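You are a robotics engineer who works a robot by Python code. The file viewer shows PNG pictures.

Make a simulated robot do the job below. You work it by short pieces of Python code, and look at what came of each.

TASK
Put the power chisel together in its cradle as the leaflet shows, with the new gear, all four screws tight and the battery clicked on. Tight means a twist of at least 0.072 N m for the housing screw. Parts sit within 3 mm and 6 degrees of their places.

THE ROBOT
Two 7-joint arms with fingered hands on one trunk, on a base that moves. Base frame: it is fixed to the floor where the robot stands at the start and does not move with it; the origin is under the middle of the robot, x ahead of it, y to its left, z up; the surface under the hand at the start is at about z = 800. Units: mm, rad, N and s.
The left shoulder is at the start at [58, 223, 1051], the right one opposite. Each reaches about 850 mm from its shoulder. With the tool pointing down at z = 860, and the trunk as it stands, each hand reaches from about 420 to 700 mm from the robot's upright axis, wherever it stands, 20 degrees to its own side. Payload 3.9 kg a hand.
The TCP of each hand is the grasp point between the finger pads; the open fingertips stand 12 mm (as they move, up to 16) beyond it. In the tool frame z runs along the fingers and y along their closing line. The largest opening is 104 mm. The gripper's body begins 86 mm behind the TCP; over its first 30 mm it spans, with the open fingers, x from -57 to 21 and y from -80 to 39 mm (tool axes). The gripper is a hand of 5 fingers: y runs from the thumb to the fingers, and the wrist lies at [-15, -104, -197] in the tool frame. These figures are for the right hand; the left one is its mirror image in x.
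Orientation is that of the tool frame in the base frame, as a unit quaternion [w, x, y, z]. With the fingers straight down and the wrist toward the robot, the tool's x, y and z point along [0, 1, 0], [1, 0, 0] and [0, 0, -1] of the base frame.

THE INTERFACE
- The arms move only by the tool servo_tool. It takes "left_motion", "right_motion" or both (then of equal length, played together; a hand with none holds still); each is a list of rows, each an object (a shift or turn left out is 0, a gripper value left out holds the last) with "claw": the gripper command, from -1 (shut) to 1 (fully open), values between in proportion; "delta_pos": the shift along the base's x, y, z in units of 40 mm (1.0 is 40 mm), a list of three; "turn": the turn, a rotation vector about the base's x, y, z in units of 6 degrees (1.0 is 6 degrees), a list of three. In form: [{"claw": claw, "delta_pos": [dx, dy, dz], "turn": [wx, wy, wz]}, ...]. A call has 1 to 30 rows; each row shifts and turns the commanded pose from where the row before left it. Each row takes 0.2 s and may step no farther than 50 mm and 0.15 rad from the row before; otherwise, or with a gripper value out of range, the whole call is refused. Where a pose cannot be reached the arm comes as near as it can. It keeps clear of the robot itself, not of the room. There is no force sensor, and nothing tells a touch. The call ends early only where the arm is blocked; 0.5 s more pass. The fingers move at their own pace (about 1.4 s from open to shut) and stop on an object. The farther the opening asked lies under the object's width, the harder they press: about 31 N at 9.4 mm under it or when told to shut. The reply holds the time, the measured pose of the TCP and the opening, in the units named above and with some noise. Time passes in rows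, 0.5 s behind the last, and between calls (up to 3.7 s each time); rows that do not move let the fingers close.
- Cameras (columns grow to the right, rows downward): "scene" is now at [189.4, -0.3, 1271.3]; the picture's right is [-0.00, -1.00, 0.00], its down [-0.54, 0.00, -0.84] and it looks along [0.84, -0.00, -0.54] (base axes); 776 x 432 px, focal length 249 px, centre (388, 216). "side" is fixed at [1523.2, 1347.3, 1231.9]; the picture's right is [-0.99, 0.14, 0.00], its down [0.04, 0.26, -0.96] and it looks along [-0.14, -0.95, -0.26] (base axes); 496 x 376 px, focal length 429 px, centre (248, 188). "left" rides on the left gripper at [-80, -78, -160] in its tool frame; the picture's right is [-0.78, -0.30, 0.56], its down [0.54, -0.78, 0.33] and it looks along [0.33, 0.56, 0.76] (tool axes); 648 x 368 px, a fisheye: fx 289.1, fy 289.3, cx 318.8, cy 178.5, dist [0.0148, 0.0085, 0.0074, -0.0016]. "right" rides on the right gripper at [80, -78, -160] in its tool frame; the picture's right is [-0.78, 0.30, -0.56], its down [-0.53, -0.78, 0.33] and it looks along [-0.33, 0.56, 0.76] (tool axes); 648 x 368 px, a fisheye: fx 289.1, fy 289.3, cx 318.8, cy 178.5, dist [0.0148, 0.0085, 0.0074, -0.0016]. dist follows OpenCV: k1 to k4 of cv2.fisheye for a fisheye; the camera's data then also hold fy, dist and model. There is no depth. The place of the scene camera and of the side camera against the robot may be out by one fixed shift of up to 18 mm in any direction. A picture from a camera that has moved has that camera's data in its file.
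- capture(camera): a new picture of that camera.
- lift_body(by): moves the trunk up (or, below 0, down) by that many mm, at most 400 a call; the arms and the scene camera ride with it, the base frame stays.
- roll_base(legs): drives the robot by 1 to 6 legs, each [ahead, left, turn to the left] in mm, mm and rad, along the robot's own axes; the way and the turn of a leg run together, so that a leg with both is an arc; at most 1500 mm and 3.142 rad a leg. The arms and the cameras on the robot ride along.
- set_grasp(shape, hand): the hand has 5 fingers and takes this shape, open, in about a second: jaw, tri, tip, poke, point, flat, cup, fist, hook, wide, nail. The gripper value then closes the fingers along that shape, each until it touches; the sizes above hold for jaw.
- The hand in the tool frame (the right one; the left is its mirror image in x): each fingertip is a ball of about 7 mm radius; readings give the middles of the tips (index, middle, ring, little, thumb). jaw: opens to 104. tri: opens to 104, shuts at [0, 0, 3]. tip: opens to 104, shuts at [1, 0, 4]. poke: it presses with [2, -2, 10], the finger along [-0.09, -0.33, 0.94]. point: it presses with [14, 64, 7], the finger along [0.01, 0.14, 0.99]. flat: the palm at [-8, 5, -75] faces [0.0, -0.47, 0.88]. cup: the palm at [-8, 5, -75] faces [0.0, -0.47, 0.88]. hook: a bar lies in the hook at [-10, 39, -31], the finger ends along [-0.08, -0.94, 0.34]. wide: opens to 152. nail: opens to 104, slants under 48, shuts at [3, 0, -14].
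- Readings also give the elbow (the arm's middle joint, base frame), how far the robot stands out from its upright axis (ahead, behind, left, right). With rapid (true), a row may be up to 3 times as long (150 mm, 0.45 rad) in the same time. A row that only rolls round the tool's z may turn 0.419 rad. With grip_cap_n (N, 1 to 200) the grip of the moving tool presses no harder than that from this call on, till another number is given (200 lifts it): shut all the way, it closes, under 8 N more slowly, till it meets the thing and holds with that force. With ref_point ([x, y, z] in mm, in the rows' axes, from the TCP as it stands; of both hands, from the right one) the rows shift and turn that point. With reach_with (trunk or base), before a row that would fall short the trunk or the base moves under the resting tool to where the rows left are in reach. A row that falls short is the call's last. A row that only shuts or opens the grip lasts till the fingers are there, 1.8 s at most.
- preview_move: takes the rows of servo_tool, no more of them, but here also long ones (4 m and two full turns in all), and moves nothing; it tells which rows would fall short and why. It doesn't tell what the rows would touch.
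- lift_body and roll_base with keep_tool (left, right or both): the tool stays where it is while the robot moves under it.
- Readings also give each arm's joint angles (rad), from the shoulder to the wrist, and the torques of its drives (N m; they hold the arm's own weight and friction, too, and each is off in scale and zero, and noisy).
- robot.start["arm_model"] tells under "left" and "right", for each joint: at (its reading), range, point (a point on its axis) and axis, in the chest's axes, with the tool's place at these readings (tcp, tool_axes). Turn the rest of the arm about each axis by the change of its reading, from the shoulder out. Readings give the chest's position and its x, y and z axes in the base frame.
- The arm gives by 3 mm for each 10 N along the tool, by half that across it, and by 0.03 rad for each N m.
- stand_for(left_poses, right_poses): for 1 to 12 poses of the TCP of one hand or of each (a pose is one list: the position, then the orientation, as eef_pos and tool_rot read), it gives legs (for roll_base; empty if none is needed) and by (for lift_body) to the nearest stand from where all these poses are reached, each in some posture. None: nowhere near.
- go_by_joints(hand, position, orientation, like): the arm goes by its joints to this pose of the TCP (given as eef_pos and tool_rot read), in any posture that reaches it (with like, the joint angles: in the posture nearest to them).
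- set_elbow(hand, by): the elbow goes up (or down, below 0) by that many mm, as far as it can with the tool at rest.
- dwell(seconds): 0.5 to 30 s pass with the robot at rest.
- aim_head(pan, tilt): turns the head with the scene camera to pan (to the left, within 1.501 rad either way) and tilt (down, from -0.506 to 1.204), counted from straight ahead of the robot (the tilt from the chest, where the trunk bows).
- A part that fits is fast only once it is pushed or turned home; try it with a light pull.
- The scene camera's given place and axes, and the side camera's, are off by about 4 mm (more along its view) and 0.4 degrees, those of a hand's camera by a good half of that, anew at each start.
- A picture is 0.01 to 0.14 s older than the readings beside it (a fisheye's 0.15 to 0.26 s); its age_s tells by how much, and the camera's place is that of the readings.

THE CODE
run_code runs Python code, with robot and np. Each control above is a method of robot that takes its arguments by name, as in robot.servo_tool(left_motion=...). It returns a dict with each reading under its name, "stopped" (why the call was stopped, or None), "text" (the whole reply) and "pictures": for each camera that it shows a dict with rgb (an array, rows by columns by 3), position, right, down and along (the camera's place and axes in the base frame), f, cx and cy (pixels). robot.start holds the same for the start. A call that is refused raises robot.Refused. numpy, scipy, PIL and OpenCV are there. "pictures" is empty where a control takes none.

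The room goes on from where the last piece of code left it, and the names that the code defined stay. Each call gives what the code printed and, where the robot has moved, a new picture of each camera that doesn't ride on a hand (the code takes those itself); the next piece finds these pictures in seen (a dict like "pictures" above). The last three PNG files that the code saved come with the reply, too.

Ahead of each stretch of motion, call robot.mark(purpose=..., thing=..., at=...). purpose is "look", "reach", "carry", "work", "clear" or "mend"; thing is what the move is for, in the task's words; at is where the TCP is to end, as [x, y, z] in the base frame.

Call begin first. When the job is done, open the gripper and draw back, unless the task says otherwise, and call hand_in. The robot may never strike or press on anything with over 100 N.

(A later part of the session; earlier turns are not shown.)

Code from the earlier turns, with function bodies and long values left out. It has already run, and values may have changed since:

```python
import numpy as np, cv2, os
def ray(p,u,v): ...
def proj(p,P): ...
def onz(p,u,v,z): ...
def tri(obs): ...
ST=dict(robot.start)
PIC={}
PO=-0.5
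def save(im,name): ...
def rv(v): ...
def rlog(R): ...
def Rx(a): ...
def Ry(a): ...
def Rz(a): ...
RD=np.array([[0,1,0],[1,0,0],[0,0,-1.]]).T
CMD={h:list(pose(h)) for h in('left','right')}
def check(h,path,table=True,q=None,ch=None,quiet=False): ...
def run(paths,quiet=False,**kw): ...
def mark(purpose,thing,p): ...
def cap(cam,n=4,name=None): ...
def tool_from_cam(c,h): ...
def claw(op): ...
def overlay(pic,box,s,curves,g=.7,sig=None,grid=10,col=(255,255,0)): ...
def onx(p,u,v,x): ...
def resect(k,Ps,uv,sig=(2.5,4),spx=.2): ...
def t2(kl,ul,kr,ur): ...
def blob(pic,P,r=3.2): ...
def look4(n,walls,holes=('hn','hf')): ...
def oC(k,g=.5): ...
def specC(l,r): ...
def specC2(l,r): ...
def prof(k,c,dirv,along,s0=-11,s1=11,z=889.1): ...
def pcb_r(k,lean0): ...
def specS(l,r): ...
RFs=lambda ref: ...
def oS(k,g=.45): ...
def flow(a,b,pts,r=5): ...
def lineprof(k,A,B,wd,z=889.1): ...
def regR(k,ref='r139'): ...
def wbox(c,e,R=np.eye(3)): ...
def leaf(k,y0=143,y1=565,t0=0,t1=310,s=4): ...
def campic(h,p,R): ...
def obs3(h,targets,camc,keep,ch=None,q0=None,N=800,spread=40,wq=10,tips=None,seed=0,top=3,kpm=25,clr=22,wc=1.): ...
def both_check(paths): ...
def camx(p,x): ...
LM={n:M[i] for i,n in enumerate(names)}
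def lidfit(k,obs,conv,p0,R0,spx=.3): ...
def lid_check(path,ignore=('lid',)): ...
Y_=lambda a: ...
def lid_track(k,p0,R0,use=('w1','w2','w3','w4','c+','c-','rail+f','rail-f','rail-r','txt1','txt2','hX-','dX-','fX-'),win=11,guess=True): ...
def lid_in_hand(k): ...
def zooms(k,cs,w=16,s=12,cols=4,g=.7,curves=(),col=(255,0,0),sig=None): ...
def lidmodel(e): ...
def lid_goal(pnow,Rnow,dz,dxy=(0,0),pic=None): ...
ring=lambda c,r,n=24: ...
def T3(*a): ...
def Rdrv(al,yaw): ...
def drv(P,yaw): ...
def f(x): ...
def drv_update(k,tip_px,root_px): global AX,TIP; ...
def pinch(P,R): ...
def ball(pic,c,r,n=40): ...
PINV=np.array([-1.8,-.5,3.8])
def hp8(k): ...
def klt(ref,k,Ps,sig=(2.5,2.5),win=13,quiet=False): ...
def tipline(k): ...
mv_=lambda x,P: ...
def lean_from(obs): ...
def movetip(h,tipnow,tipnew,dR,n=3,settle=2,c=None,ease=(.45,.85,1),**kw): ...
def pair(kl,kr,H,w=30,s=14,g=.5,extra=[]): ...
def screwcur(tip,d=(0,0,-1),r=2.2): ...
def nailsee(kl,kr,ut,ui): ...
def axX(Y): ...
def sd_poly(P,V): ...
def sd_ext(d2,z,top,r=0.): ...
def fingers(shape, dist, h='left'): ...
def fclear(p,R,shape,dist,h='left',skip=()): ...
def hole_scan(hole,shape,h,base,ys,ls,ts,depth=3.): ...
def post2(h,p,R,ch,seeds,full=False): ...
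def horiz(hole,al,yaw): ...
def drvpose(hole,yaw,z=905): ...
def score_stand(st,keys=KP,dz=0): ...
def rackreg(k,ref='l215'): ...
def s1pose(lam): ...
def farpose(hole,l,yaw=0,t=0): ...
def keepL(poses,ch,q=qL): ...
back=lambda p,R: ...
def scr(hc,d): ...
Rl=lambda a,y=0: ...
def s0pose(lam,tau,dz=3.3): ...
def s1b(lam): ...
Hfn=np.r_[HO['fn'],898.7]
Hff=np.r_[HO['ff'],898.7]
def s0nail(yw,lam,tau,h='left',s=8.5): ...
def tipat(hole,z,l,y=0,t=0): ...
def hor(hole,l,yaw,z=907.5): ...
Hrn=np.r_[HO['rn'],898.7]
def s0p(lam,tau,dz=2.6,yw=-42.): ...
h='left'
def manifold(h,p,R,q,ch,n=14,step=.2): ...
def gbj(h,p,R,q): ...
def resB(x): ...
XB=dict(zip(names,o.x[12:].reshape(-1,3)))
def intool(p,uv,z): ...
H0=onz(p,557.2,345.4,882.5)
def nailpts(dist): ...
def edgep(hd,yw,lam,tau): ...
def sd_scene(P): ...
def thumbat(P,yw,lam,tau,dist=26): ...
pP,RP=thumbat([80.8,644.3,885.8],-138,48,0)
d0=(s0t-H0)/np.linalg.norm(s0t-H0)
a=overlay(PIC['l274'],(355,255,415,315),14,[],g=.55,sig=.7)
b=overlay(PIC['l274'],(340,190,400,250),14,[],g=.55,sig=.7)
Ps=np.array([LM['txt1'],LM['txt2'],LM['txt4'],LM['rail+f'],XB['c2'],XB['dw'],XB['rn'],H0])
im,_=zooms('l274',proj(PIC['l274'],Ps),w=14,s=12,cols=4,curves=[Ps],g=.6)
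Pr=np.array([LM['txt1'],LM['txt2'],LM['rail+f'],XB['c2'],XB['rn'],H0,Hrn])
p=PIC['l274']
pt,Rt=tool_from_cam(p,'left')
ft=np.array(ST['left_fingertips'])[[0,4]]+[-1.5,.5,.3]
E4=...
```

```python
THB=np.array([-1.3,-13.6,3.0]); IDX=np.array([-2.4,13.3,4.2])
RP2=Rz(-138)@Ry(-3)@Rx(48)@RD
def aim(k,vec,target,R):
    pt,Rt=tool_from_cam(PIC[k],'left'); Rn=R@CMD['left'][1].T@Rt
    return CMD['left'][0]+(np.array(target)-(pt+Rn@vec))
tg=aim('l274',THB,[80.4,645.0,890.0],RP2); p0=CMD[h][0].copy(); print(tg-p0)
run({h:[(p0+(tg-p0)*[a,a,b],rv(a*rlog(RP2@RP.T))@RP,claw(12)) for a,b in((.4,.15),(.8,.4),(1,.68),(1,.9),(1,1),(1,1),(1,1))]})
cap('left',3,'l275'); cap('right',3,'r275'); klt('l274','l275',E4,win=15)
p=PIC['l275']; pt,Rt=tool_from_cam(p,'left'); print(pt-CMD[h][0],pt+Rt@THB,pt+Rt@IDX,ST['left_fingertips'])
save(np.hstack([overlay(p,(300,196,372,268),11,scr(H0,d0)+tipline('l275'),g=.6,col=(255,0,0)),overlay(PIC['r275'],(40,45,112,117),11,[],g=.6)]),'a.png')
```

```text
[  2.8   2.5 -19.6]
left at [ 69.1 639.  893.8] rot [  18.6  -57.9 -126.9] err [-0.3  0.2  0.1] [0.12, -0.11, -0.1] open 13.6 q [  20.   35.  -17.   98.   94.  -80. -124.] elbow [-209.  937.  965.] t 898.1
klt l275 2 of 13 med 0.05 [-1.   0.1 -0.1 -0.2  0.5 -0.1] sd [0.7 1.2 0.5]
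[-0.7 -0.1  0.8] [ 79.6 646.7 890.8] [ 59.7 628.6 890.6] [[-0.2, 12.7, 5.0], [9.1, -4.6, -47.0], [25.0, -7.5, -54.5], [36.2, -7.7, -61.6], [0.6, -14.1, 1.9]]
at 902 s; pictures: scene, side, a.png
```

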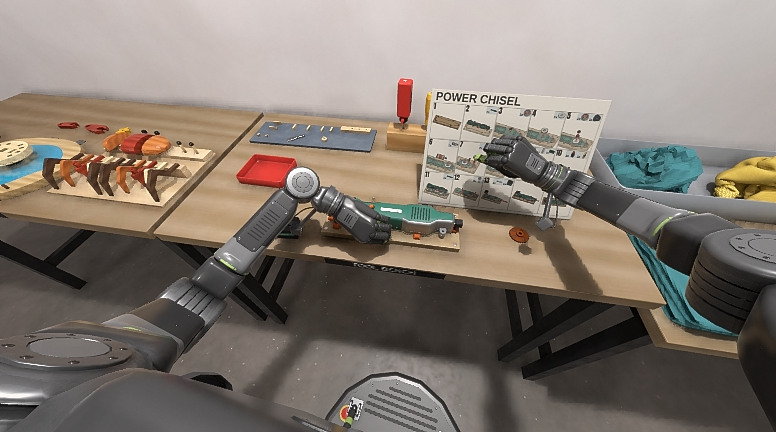

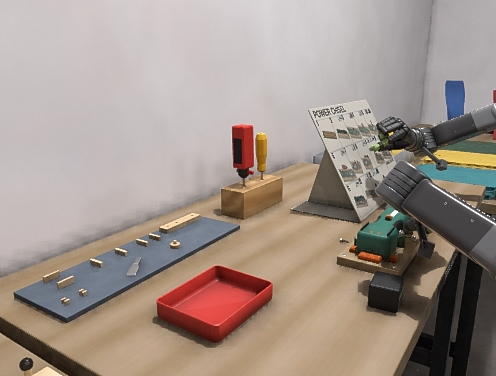

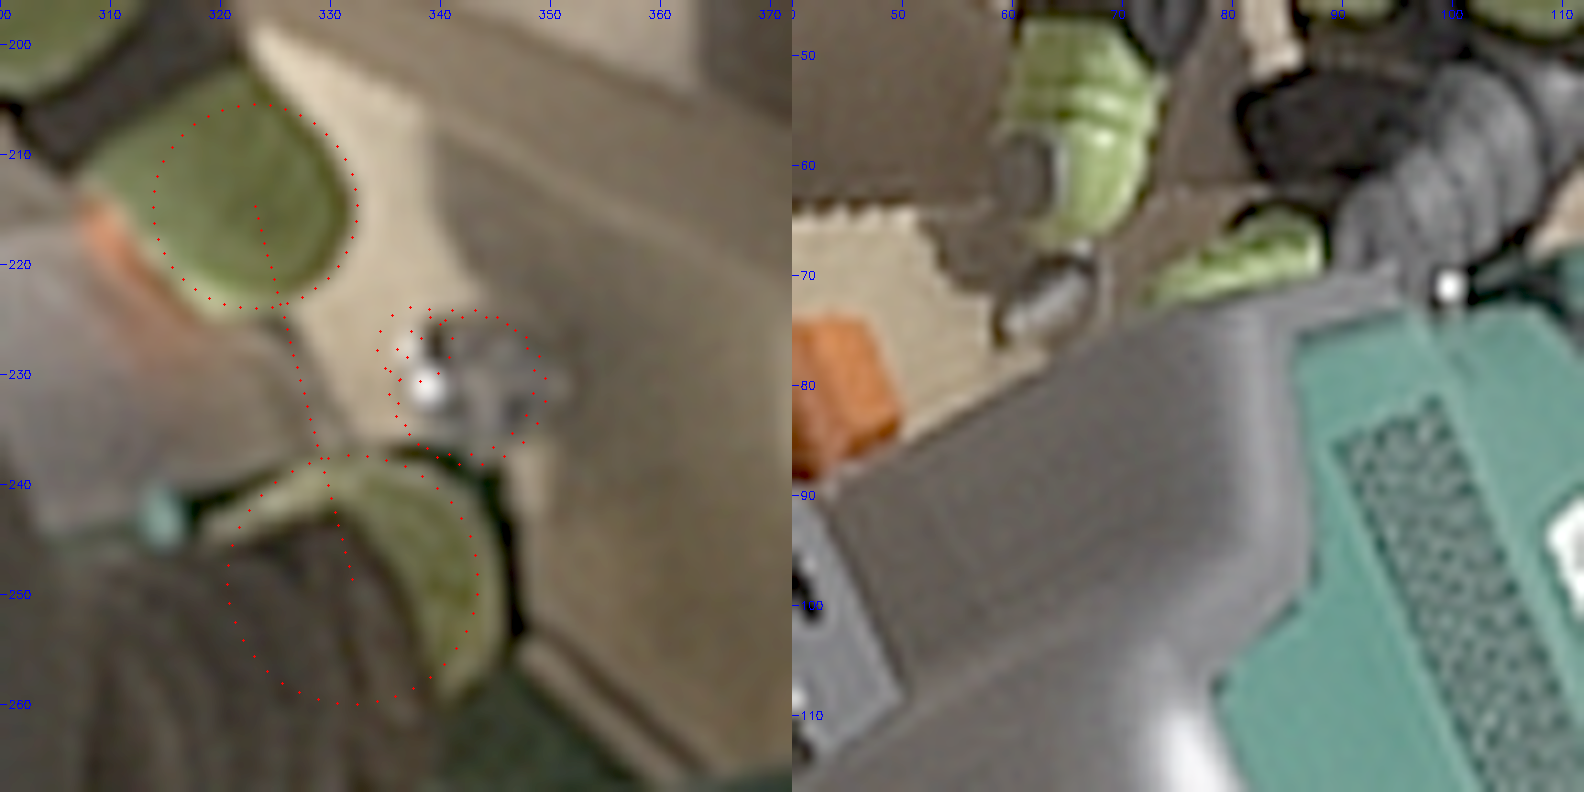

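```python
def march(p,uv,tmax=420):
    d=np.array([ray(p,u,v) for u,v in uv]); t=np.full(len(uv),40.)
    for i in range(80):
        P=p['position']+d*t[:,None]; s=np.min(list(sd_scene(P).values()),0); t=np.minimum(t+np.maximum(s,0)*.9,tmax)
    return p['position']+d*t[:,None],(t<tmax)&(s<.5)
def autofeat(k,n=40,q=.03,md=7,excl=()):
    p=PIC[k]; g=hp8(k); m=np.full(g.shape,255,np.uint8); m[:8]=0; m[-8:]=0; m[:,:40]=0; m[:,-40:]=0
    if p['cam']=='left': cv2.fillPoly(m,[np.array([[0,225],[100,215],[220,112],[265,118],[345,205],[358,262],[305,298],[235,282],[190,368],[0,368]])],0)
    for u,v,r in excl: cv2.circle(m,(int(u),int(v)),int(r),0,-1)
    cs=cv2.goodFeaturesToTrack(g,400,q,md,mask=m)[:,0]-PO; P,ok=march(p,cs)
    s=sd_scene(P); ok&=(s['table']>1)&(s['cradle']>.8)   # shadows move on the flat surfaces
    return P[ok][:n]
resect('l275',[H0],[(343,231)],spx=.5)
E5=autofeat('l275',excl=[(342,230,14)]); print(len(E5))
pt,Rt=tool_from_cam(PIC['l275'],'left'); print(pt+Rt@THB)
p0=CMD[h][0].copy()
mark('mend','screw',p0+[-4,-1,-5])
run({h:[(p0+d_,RP2,claw(12)) for d_ in([0,-.6,-1.8],[0,-1.2,-3.6],[-.3,-1.4,-4.9],[-1,-1.4,-4.9],[-2,-1.5,-4.9],[-3,-1.6,-4.9],[-3.6,-1.7,-4.9],[-3.6,-1.7,-4.9])]})
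cap('left',3,'l276'); cap('right',3,'r276'); klt('l275','l276',E5,win=15)
p=PIC['l276']; pt,Rt=tool_from_cam(p,'left'); print(pt-CMD[h][0],pt+Rt@THB,pt+Rt@IDX,ST['left_fingertips'])
edge=np.array([[58.3,y,878.1] for y in range(600,680,2)])
save(np.hstack([overlay(p,(300,196,372,268),11,scr(H0,d0)+[edge],g=.6,col=(255,0,0)),overlay(PIC['r276'],(40,45,112,117),11,[],g=.6)]),'a.png')
save(overlay(p,(250,100,500,368),4,[E5],g=.6,col=(255,0,0)),'b.png')
```

```text
resect [ 0.1 -0.1  0.3 -0.1 -0.1  0. ] [[-0.0, 0.0]]
25
[ 79.7 646.6 891.2]
left at [ 66.9 637.9 887.9] rot [  18.6  -57.9 -126.9] err [ 1.1  0.8 -0.9] [0.12, -0.11, -0.1] open 14.1 q [  20.   35.  -17.   98.   94.  -79. -124.] elbow [-214.  936.  964.] t 904.3
klt l276 19 of 25 med 0.22 [-0.8  2.2 -0.1 -0.7  5.2 -0.2] sd [0.3 0.2 0.3]
[ 0.4 -0.6  2. ] [ 77.1 644.5 887.1] [ 57.1 626.4 886.9] [[-0.2, 12.7, 5.0], [9.1, -4.6, -47.0], [25.0, -7.5, -54.5], [36.2, -7.7, -61.6], [0.1, -14.9, 3.4]]
at 908 s; pictures: scene, side, a.png, b.png
```

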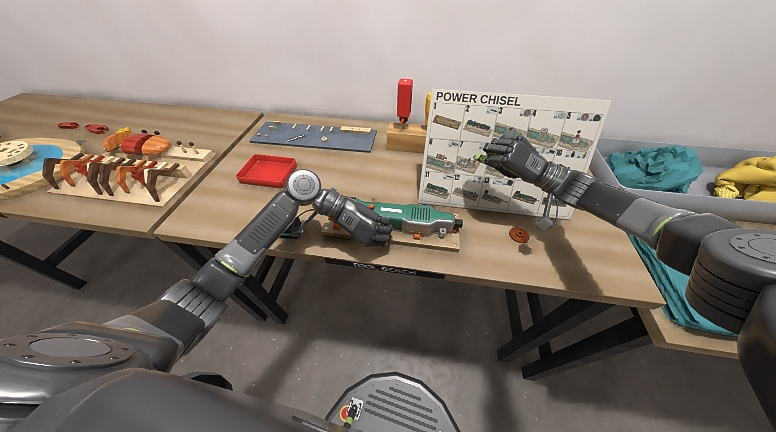

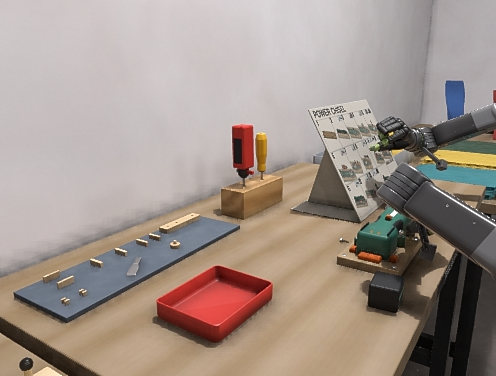

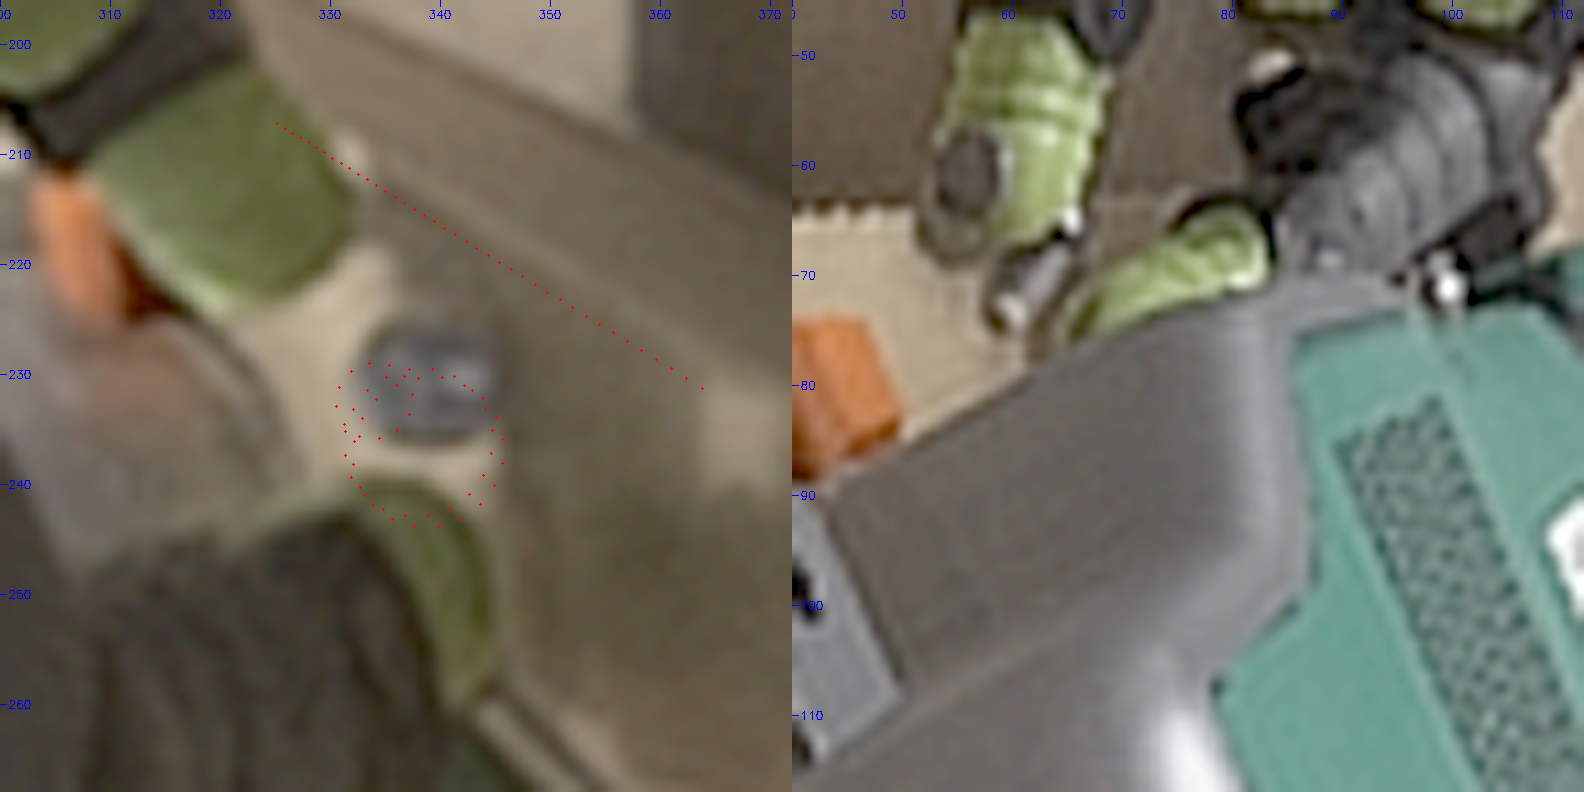

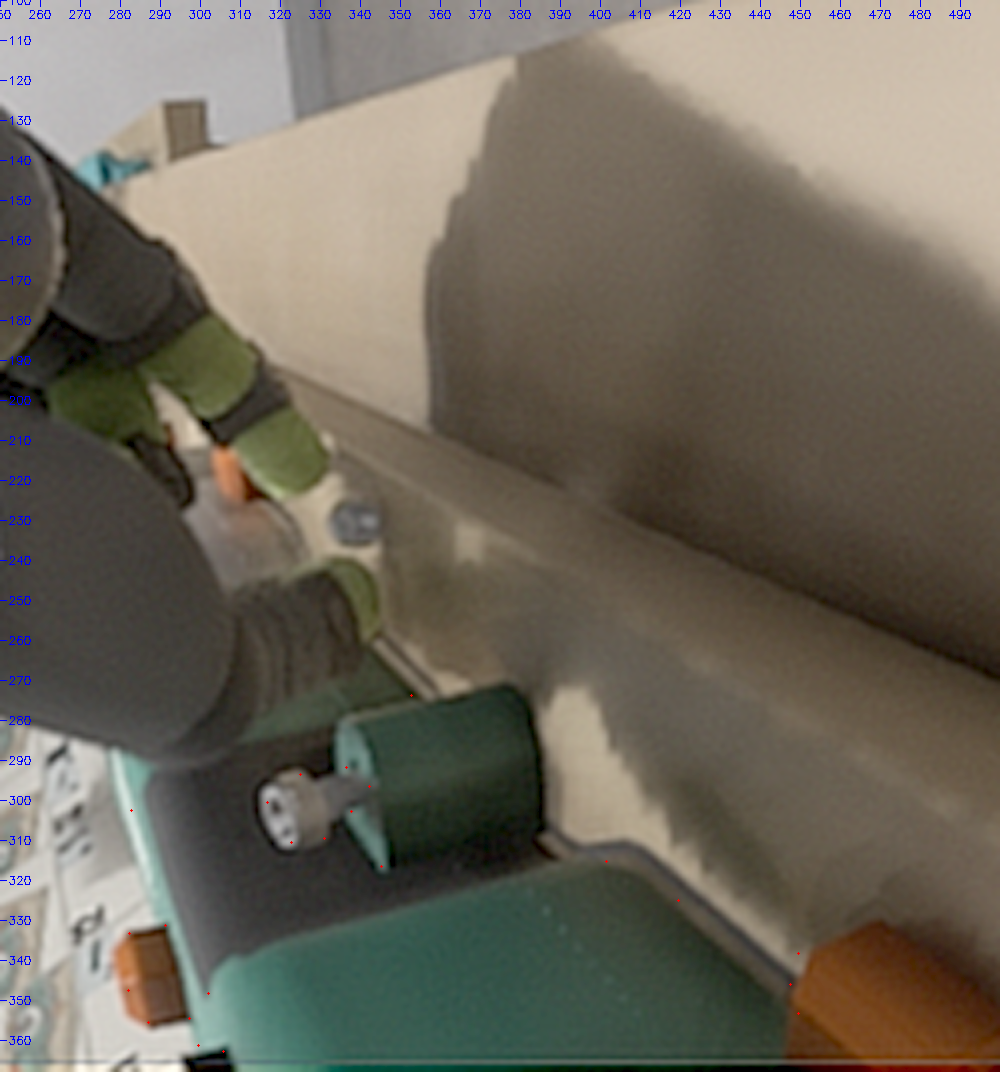

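```python
klt('r273','r276',np.array([Hfn,Hff,LM['txt3'],[108,450.3,910],[124.6,450.3,910],[108,450.3,897],[70,551,878]]))
print([onz(p,u,v,878.1).round(1) for u,v in((335,211.7),(350,220.3),(365,229))])
print(onz(p,339.1,230.6,882.5), t2('l276',(339.1,230.6),'r276',(63.6,68.6)))
print(onz(PIC['r276'],59.9,72.6,880.3))
save(np.hstack([overlay(PIC[k],(50,58,76,84),20,[],g=.6,sig=.7) for k in('r274','r275','r276')]),'a.png')
```

```text
klt r276 6 of 7 med 0.05 [-0.4 -1.4 -1.   1.6  1.3  1.8] sd [0.3 0.7 0.5]
[array([ 57. , 626.3, 878.1]), array([ 56.7, 656.8, 878.1]), array([ 56.5, 679.9, 878.1])]
[ 65.  646.5 882.5] (array([ 65.6, 644.5, 881.9]), [array([ 0., -0.]), array([0., 0.])])
[ 68.9 630.2 880.3]
at 908 s; pictures: a.png
```

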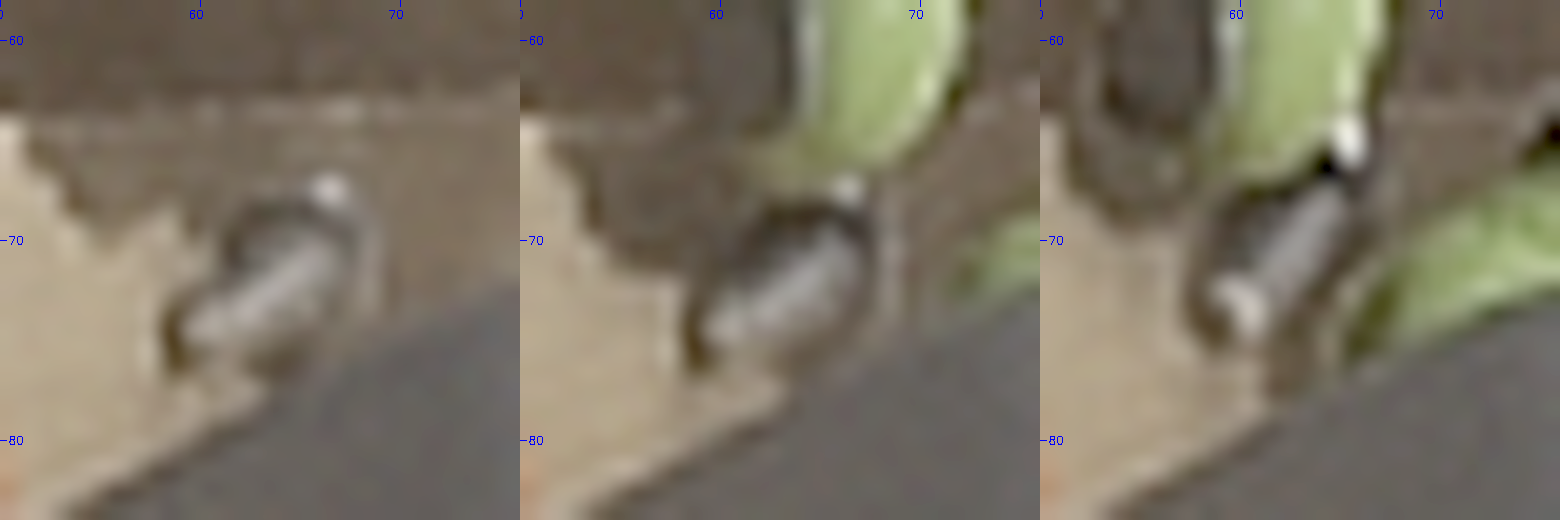

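```python
print([onz(PIC['r276'],u,v,878.1).round(1) for u,v in((42,64.6),(50,64.0),(71,62.6))])
def RE(yw,tau,lam=48): return Rz(yw)@Ry(tau)@Rx(lam)@RD
off=np.array([.4,-.6,1.0])  # camera-derived tool minus command here
def thp(P,yw,tau): R=RE(yw,tau); return np.array(P)-R@THB-off,R
print(CMD[h][0]+off+RP2@THB)
seq=[((77.0,646.5,886.8),-143,-1),((76.8,648.5,886.8),-148,1),((76.3,649.6,886.6),-153,4),((75.5,649.5,886.3),-155,6),((74.7,649.3,886.2),-155,8),((73.9,649.0,886.1),-155,9),((73.2,648.8,886.0),-155,10)]
path=[(*thp(*s),claw(12)) for s in seq]
for p_,R_,c_ in path: print({k:v for k,v in fclear(p_+off,R_,'tip',27).items() if v[0]<5},(p_+off+R_@IDX).round(1))
check(h,path)
```

```text
[array([ 58.2, 590.9, 878.1]), array([ 57.9, 615.7, 878.1]), array([ 57.1, 704.9, 878.1])]
[ 77.1 644.5 886.1]
{'cradle': (0.8, 'thumb0.0')} [ 55.6 630.2 885.6]
{'cradle': (0.8, 'thumb0.0')} [ 54.1 634.1 884.7]
{'cradle': (0.6, 'thumb0.0'), 'rnscrew': (4.9, 'thumb1.8')} [ 52.6 637.3 883.1]
{'cradle': (0.3, 'thumb0.0')} [ 51.5 638.1 881.9]
{'cradle': (0.2, 'thumb0.0')} [ 50.8 638.  880.9]
{'cradle': (0.1, 'thumb0.0')} [ 50.1 637.7 880.3]
{'cradle': (-0.0, 'thumb0.0')} [ 49.5 637.6 879.7]
left 7 rows; ik err 0.0 q [  26.   36.  -22.   96.   91.  -88. -139.] {'cradle': (-8.0, 16, 0), 'bat': (16.0, 25, 0), 'works': (-6.0, 18, 2), 'btn': (19.0, 18, 2), 'table': (12.0, 0, 5)}
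at 908 s; pictures: none, as the robot has not moved
```

```python
mark('mend','screw',path[-1][0])
run({h:path+[path[-1]]*2})
cap('left',3,'l277'); cap('right',3,'r277'); E6=autofeat('l276',excl=[(339,230,14)]); klt('l276','l277',E6,win=15)
klt('r273','r277',np.array([Hfn,Hff,LM['txt3'],[108,450.3,910],[124.6,450.3,910],[108,450.3,897],[70,551,878]]))
p=PIC['l277']; pt,Rt=tool_from_cam(p,'left'); print(pt-CMD[h][0],pt+Rt@THB,pt+Rt@IDX,ST['left_fingertips'])
edge=np.array([[57.9,y,878.1] for y in range(600,680,2)])
save(np.hstack([overlay(p,(300,196,372,268),11,[edge]+tipline('l277')[:1],g=.6,col=(255,0,0)),overlay(PIC['r277'],(40,40,88,88),16,[edge],g=.6,col=(255,0,0))[:768].repeat(1,0)][:1]),'a.png')
save(overlay(PIC['r277'],(40,40,88,88),16,[edge],g=.6,col=(255,0,0)),'b.png')
```

```text
left at [ 59.5 645.  885.4] rot [  27.   -61.6 -146.7] err [-0.1  0.3 -0.2] [0.23, 0.03, -0.04] open 13.6 q [  26.   36.  -22.   97.   91.  -88. -139.] elbow [-190.  940.  982.] t 910.5
klt l277 3 of 25 med 0.03 [-1.4  1.9  0.2 -0.1  0.2  0.2] sd [0.2 0.2 0.4]
klt r277 6 of 7 med 0.06 [-0.4 -1.4 -1.1  1.7  1.4  2. ] sd [0.3 0.7 0.6]
[-1.1 -1.4  0.8] [ 71.7 648.  885.8] [ 48.  636.8 879.6] [[-0.2, 12.7, 5.0], [9.1, -4.6, -47.0], [25.0, -7.5, -54.5], [36.2, -7.7, -61.6], [0.7, -14.0, 1.9]]
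at 914 s; pictures: scene, side, a.png, b.png
```

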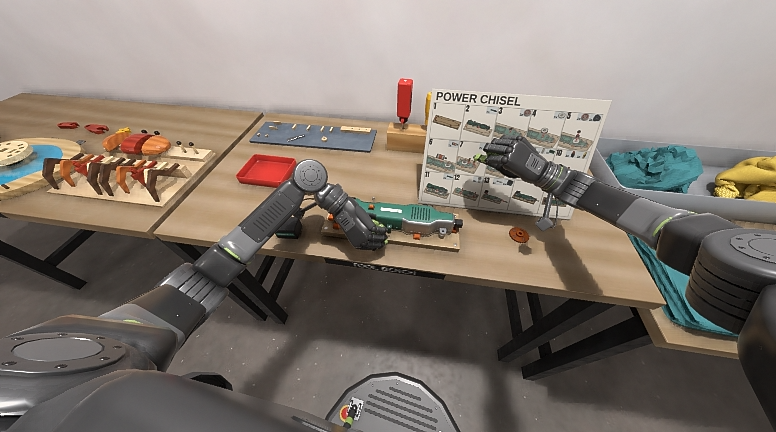

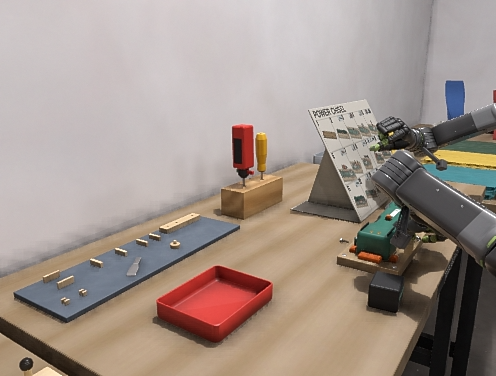

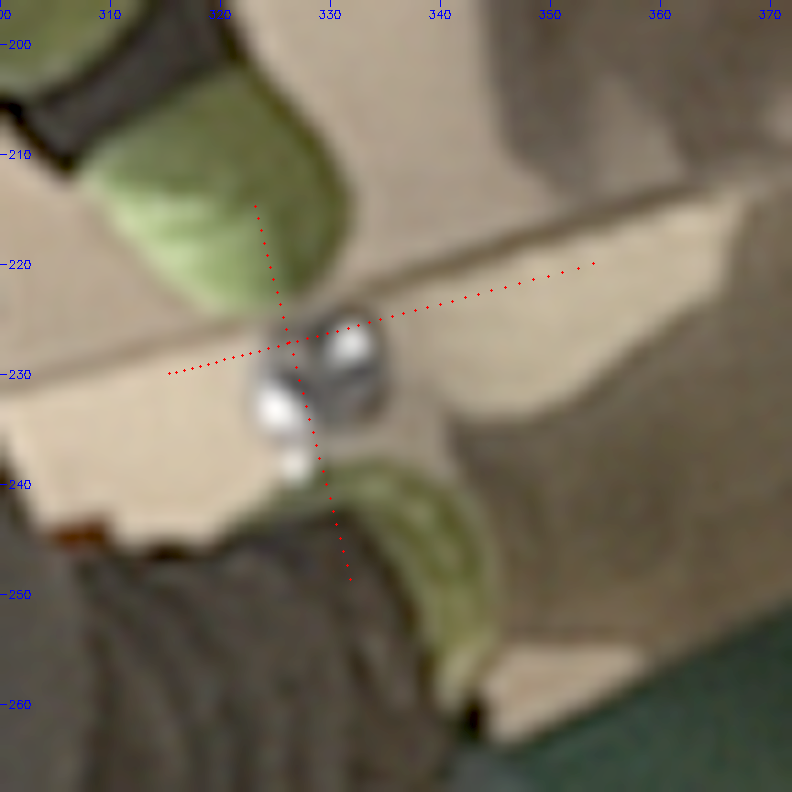

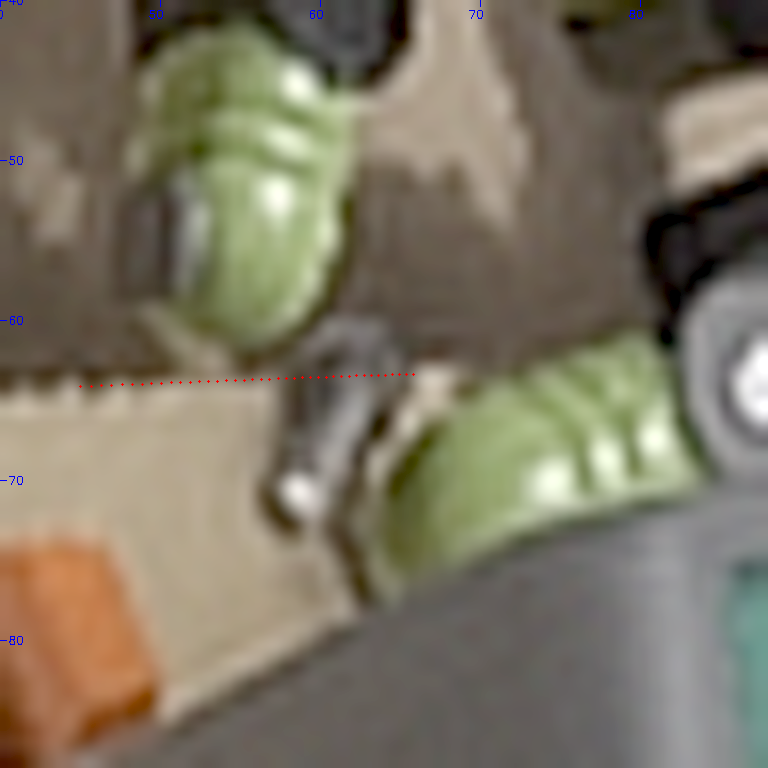

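```python
cap('scene',10,'s25')
save(overlay(PIC['s25'],(362,216,402,256),20,[],g=.7),'a.png')
Ps=np.array([XB['rn'],LM['rail+f'],LM['txt1'],LM['txt2'],[70,768,883],Hrn,LM['c+']])
save(overlay(PIC['l277'],(230,150,500,368),5,[Ps,edge],g=.6,col=(255,0,0)),'b.png')
```

```text
at 921 s; pictures: a.png, b.png
```

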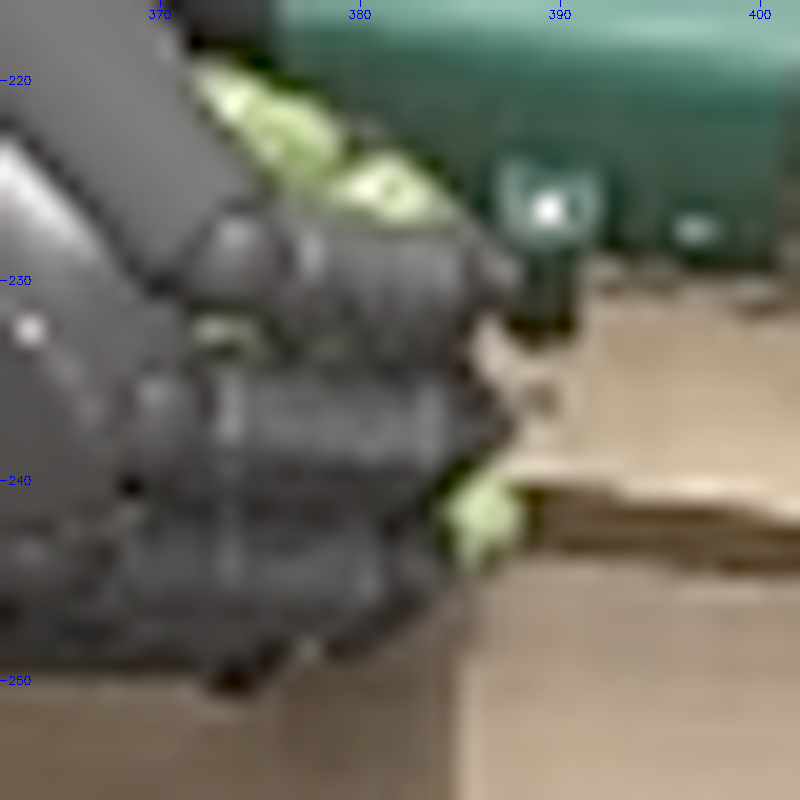

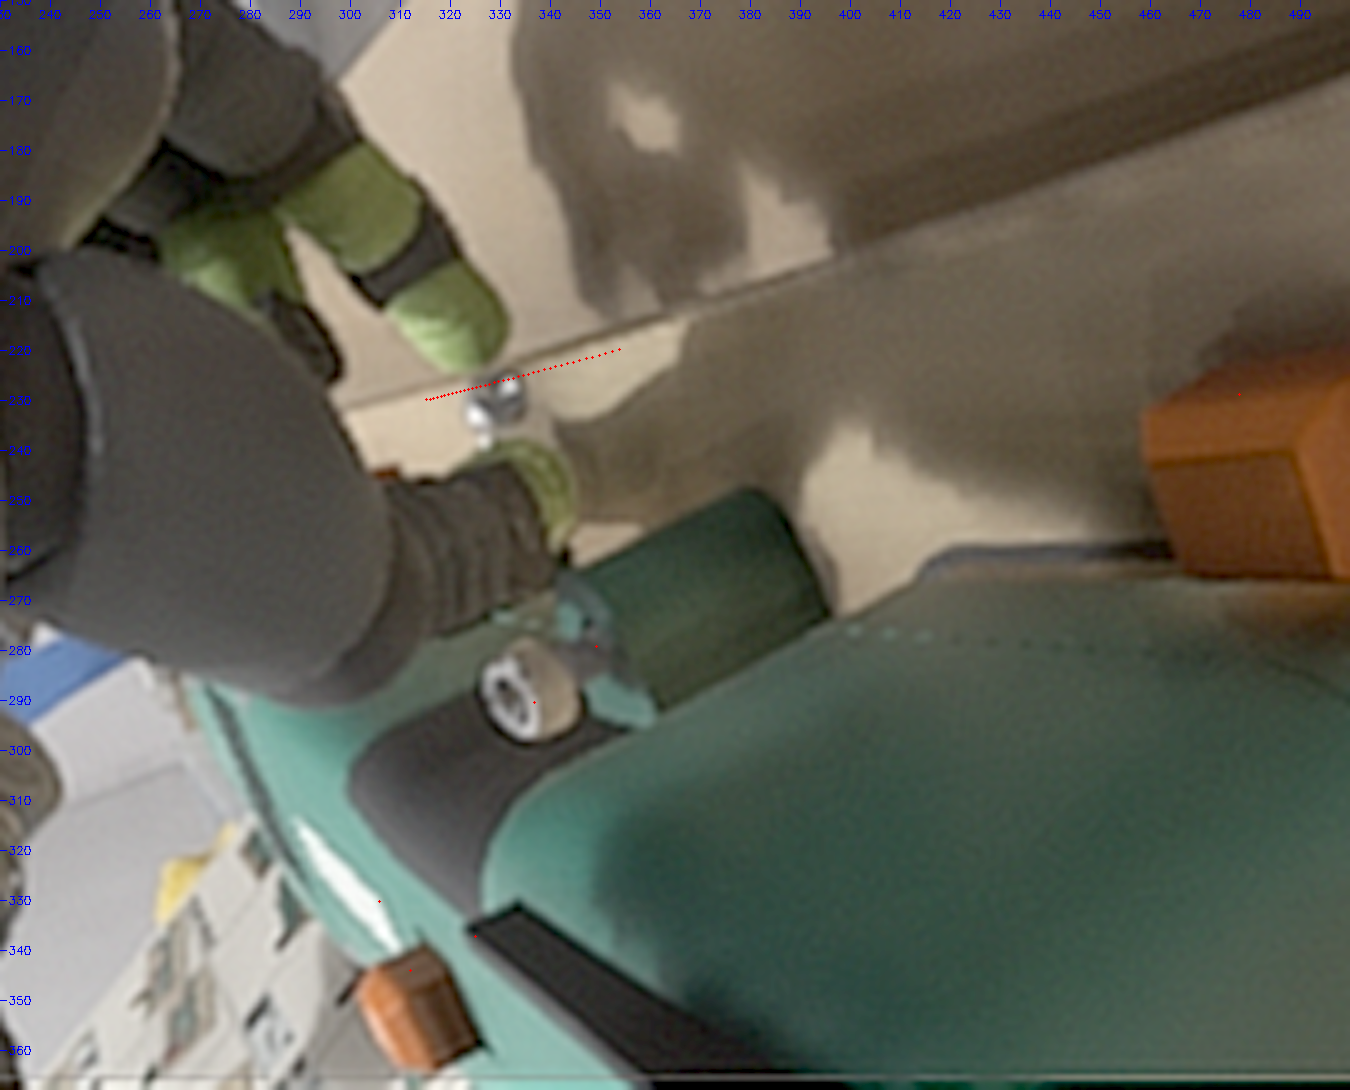

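```python
resect('l277',[XB['rn'],LM['rail+f'],LM['txt1'],LM['txt2'],onz(PIC['l277'],345.5,220.2,878.1)*[0,1,1]+[57.9,0,0]],[(336.2,287.8),(323.3,336.1),(305,328.8),(310.2,341.3),(345.5,219.2)],spx=.5)
p=PIC['l277']; pt,Rt=tool_from_cam(p,'left'); print(pt-CMD[h][0],'thumb',pt+Rt@THB,'index',pt+Rt@IDX,'pinch',pt+Rt@PINV)
print('head',t2('l277',(329.2,229.7),'r277',(61.5,63.7)),'tip',t2('l277',(326.7,237.6),'r277',(58.6,70.8)))
resect('s25',[XB['dw']],[(389.4,226.3)])
print('tip',onz(PIC['s25'],389.3,235.9,880.5),'index',onz(PIC['s25'],386.2,241.6,882))
print(tri([(PIC['s25'],389.3,235.9),(PIC['l277'],326.7,237.6),(PIC['r277'],58.6,70.8)]))
```

```text
resect [ 1.1 -1.7 -0.7 -1.8 -0.2  4.9] [[-0.4, 0.4], [0.2, -0.6], [-0.4, -0.2], [0.8, 1.3], [0.0, -0.0]]
[ 0.9 -3.1  0.4] thumb [ 73.7 646.3 885.4] index [ 50.  635.  879.2] pinch [ 62.3 640.7 882.2]
head (array([ 60.7, 642.9, 882.1]), [array([-0.5, -1. ]), array([0.2, 0.7])]) tip (array([ 66.9, 627.2, 880.5]), [array([-0., -0.]), array([0., 0.])])
resect [-0.5  0.  -0.4 -0.   1.1  0.1] [[-0.0, 0.0]]
tip [ 67.1 627.6 880.5] index [ 47.7 632.4 882. ]
(array([ 66.9, 627.5, 880.6]), [array([0., 0.]), array([ 0.1, -0. ]), array([0.1, 0. ])])
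at 921 s; pictures: none, as the robot has not moved
```

```python
I_=pt+Rt@IDX; T_=pt+Rt@THB
hd=np.array([60.7,642.9,882.2]); dd=np.array([66.9,627.5,880.5])-hd; dd/=np.linalg.norm(dd)
a=overlay(PIC['r277'],(42,42,82,82),18,[ball(PIC['r277'],I_,7),ball(PIC['r277'],T_,7.4)]+scr(hd,dd)[:2],g=.6,col=(255,0,0))
b=overlay(PIC['s25'],(376,228,396,248),36,[ball(PIC['s25'],I_,7),ball(PIC['s25'],T_,7.4)]+scr(hd,dd)[:2],g=.6,col=(255,0,0))
c=overlay(PIC['l277'],(308,200,348,262),11,[ball(PIC['l277'],I_,7),ball(PIC['l277'],T_,7.4)]+scr(hd,dd)[:2],g=.6,col=(255,0,0))
save(np.hstack([a,b]),'a.png'); save(c,'b.png')
```

```text
at 921 s; pictures: a.png, b.png
```

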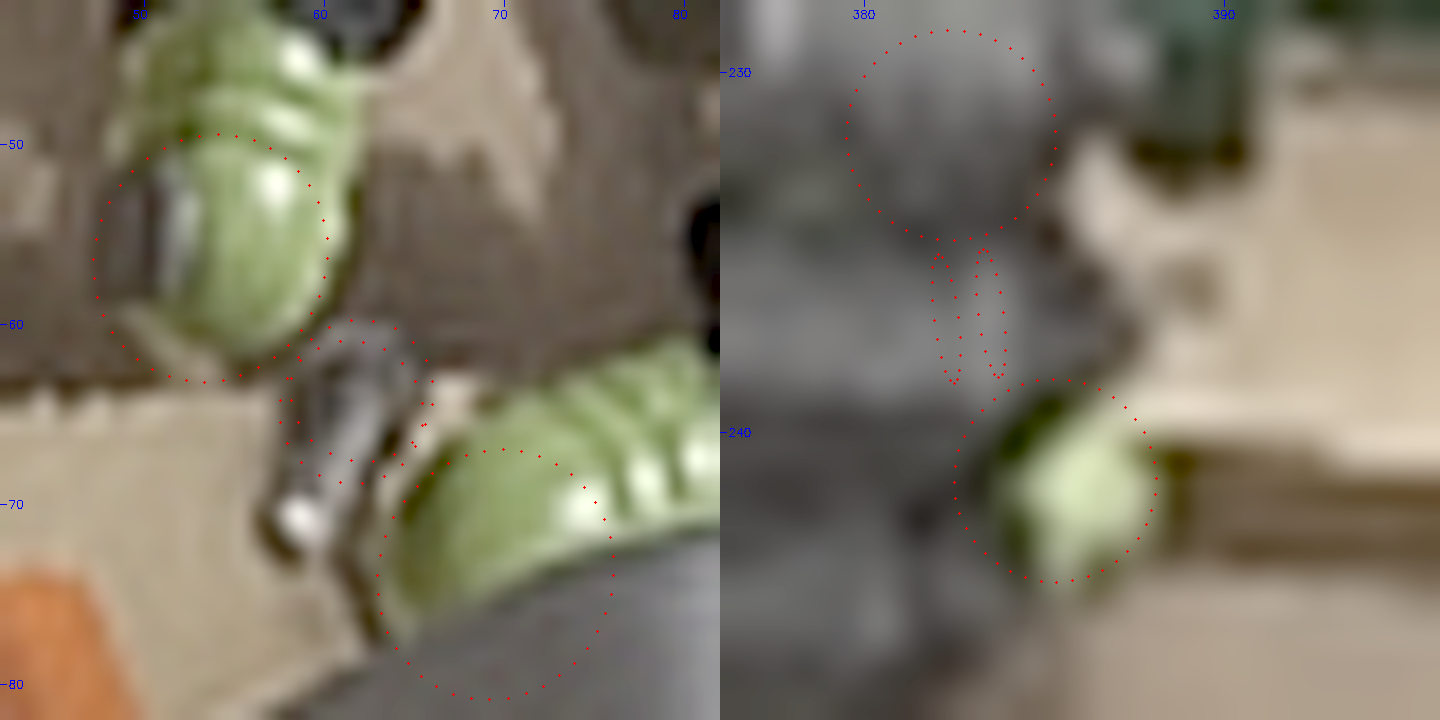

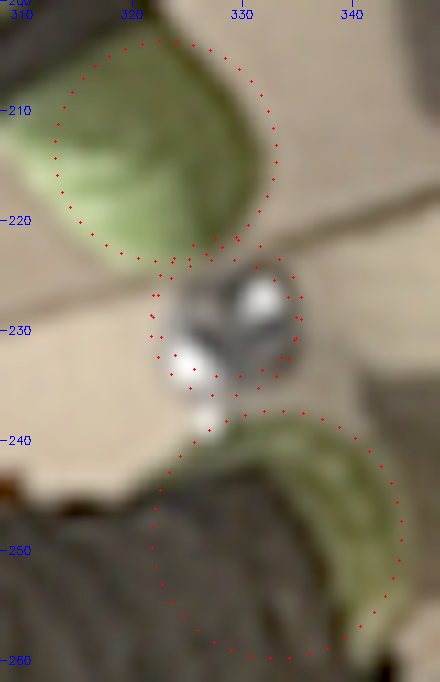

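```python
R_=CMD[h][1]; p0=CMD[h][0]+[-.9,1.6,0.1]
mark('reach','screw',p0)
run({h:[(p0,R_,claw(12))]*3+[(p0,R_,-1)]*10},grip_cap_n=1.5)
print(ST['left_fingertips'])
cap('left',1,'l278')
mark('carry','screw',p0+[0,0,4])
run({h:[(p0+[x,0,z],R_,-1) for x,z in((0,1),(0,2.2),(.3,3.5),(.8,4.5),(1.5,5),(1.5,5))]})
print(ST['left_fingertips'])
cap('left',1,'l279'); cap('right',1,'r279')
save(np.hstack([overlay(PIC[k],(308,208,348,252),14,tipline(k)[:1],g=.6,col=(255,0,0)) for k in('l278','l279')]+[overlay(PIC['r279'],(44,40,84,84),14,[],g=.6)]),'a.png')
```

```text
left at [ 58.6 644.6 887. ] rot [  27.   -61.6 -146.7] err [-0.1 -1.7  1.3] [0.23, 0.03, -0.04] open 6.5 q [  25.   37.  -22.   97.   92.  -88. -139.] elbow [-188.  942.  978.] t 924.2
[[-1.4, 8.8, 3.3], [7.9, -2.6, -50.3], [25.3, -7.8, -58.5], [35.8, -7.7, -64.4], [0.1, -12.1, 3.2]]
left at [ 60.2 646.6 889.8] rot [  27.   -61.6 -146.7] err [-0.1  0.2 -0.9] [0.23, 0.03, -0.04] open 5.6 q [  26.   37.  -22.   97.   92.  -89. -138.] elbow [-190.  942.  982.] t 926.7
[[-1.4, 8.8, 3.3], [7.9, -2.6, -50.3], [25.3, -7.8, -58.5], [35.8, -7.7, -64.4], [0.5, -11.9, 2.9]]
at 928 s; pictures: scene, side, a.png
```

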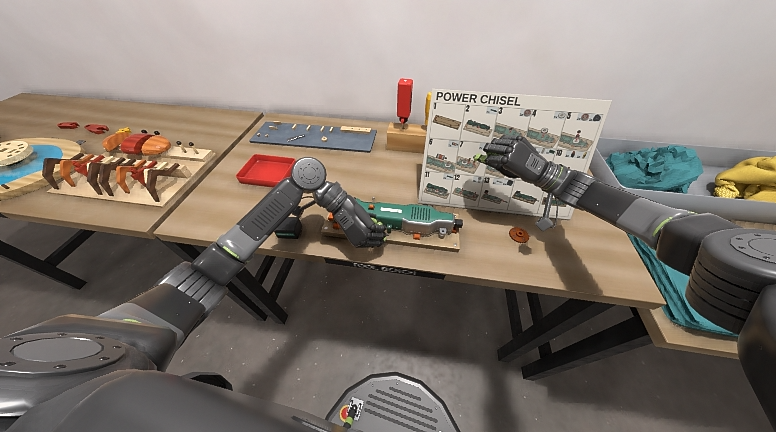

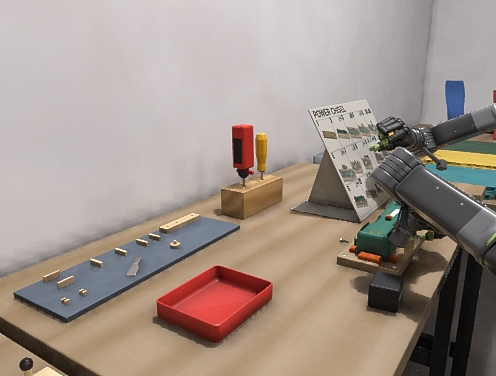

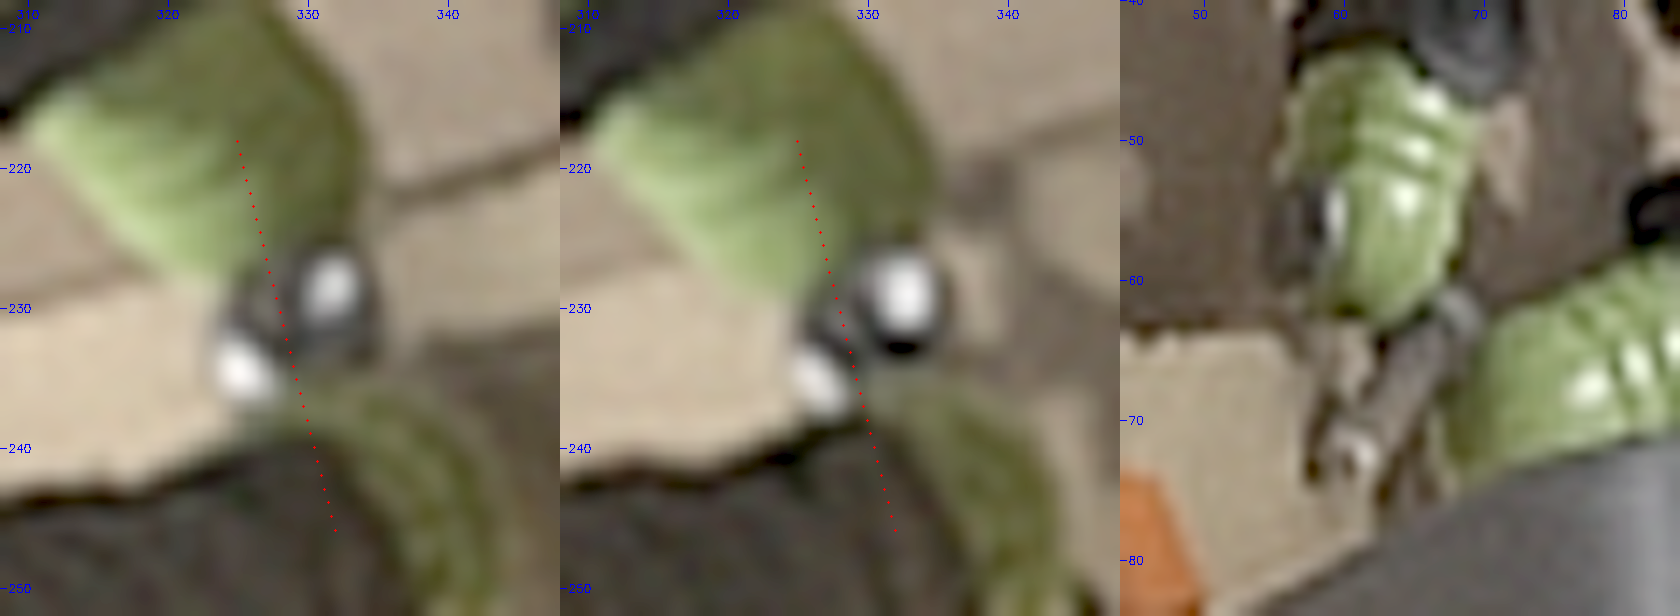

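```python
p1=CMD[h][0].copy()
run({h:[(p1+[x,0,z],R_,-1) for x,z in((.5,2),(1,4),(1.5,6),(1.5,6))]})
print(ST['left_fingertips'])
cap('left',1,'l280'); cap('right',2,'r280')
save(np.hstack([overlay(PIC[k],(308,208,348,252),14,tipline(k)[:1],g=.6,col=(255,0,0)) for k in('l279','l280')]+[overlay(PIC['r280'],(48,38,88,82),14,[],g=.6)]),'a.png')
```

```text
left at [ 61.1 646.2 896.8] rot [  27.   -61.6 -146.7] err [-0.7 -0.2  0.1] [0.23, 0.03, -0.04] open 4.5 q [  27.   37.  -22.   98.   92.  -89. -137.] elbow [-187.  943.  984.] t 931.0
[[-1.4, 8.8, 3.3], [7.9, -2.6, -50.3], [25.3, -7.8, -58.5], [35.8, -7.7, -64.4], [0.4, -12.4, 2.6]]
at 933 s; pictures: scene, side, a.png
```

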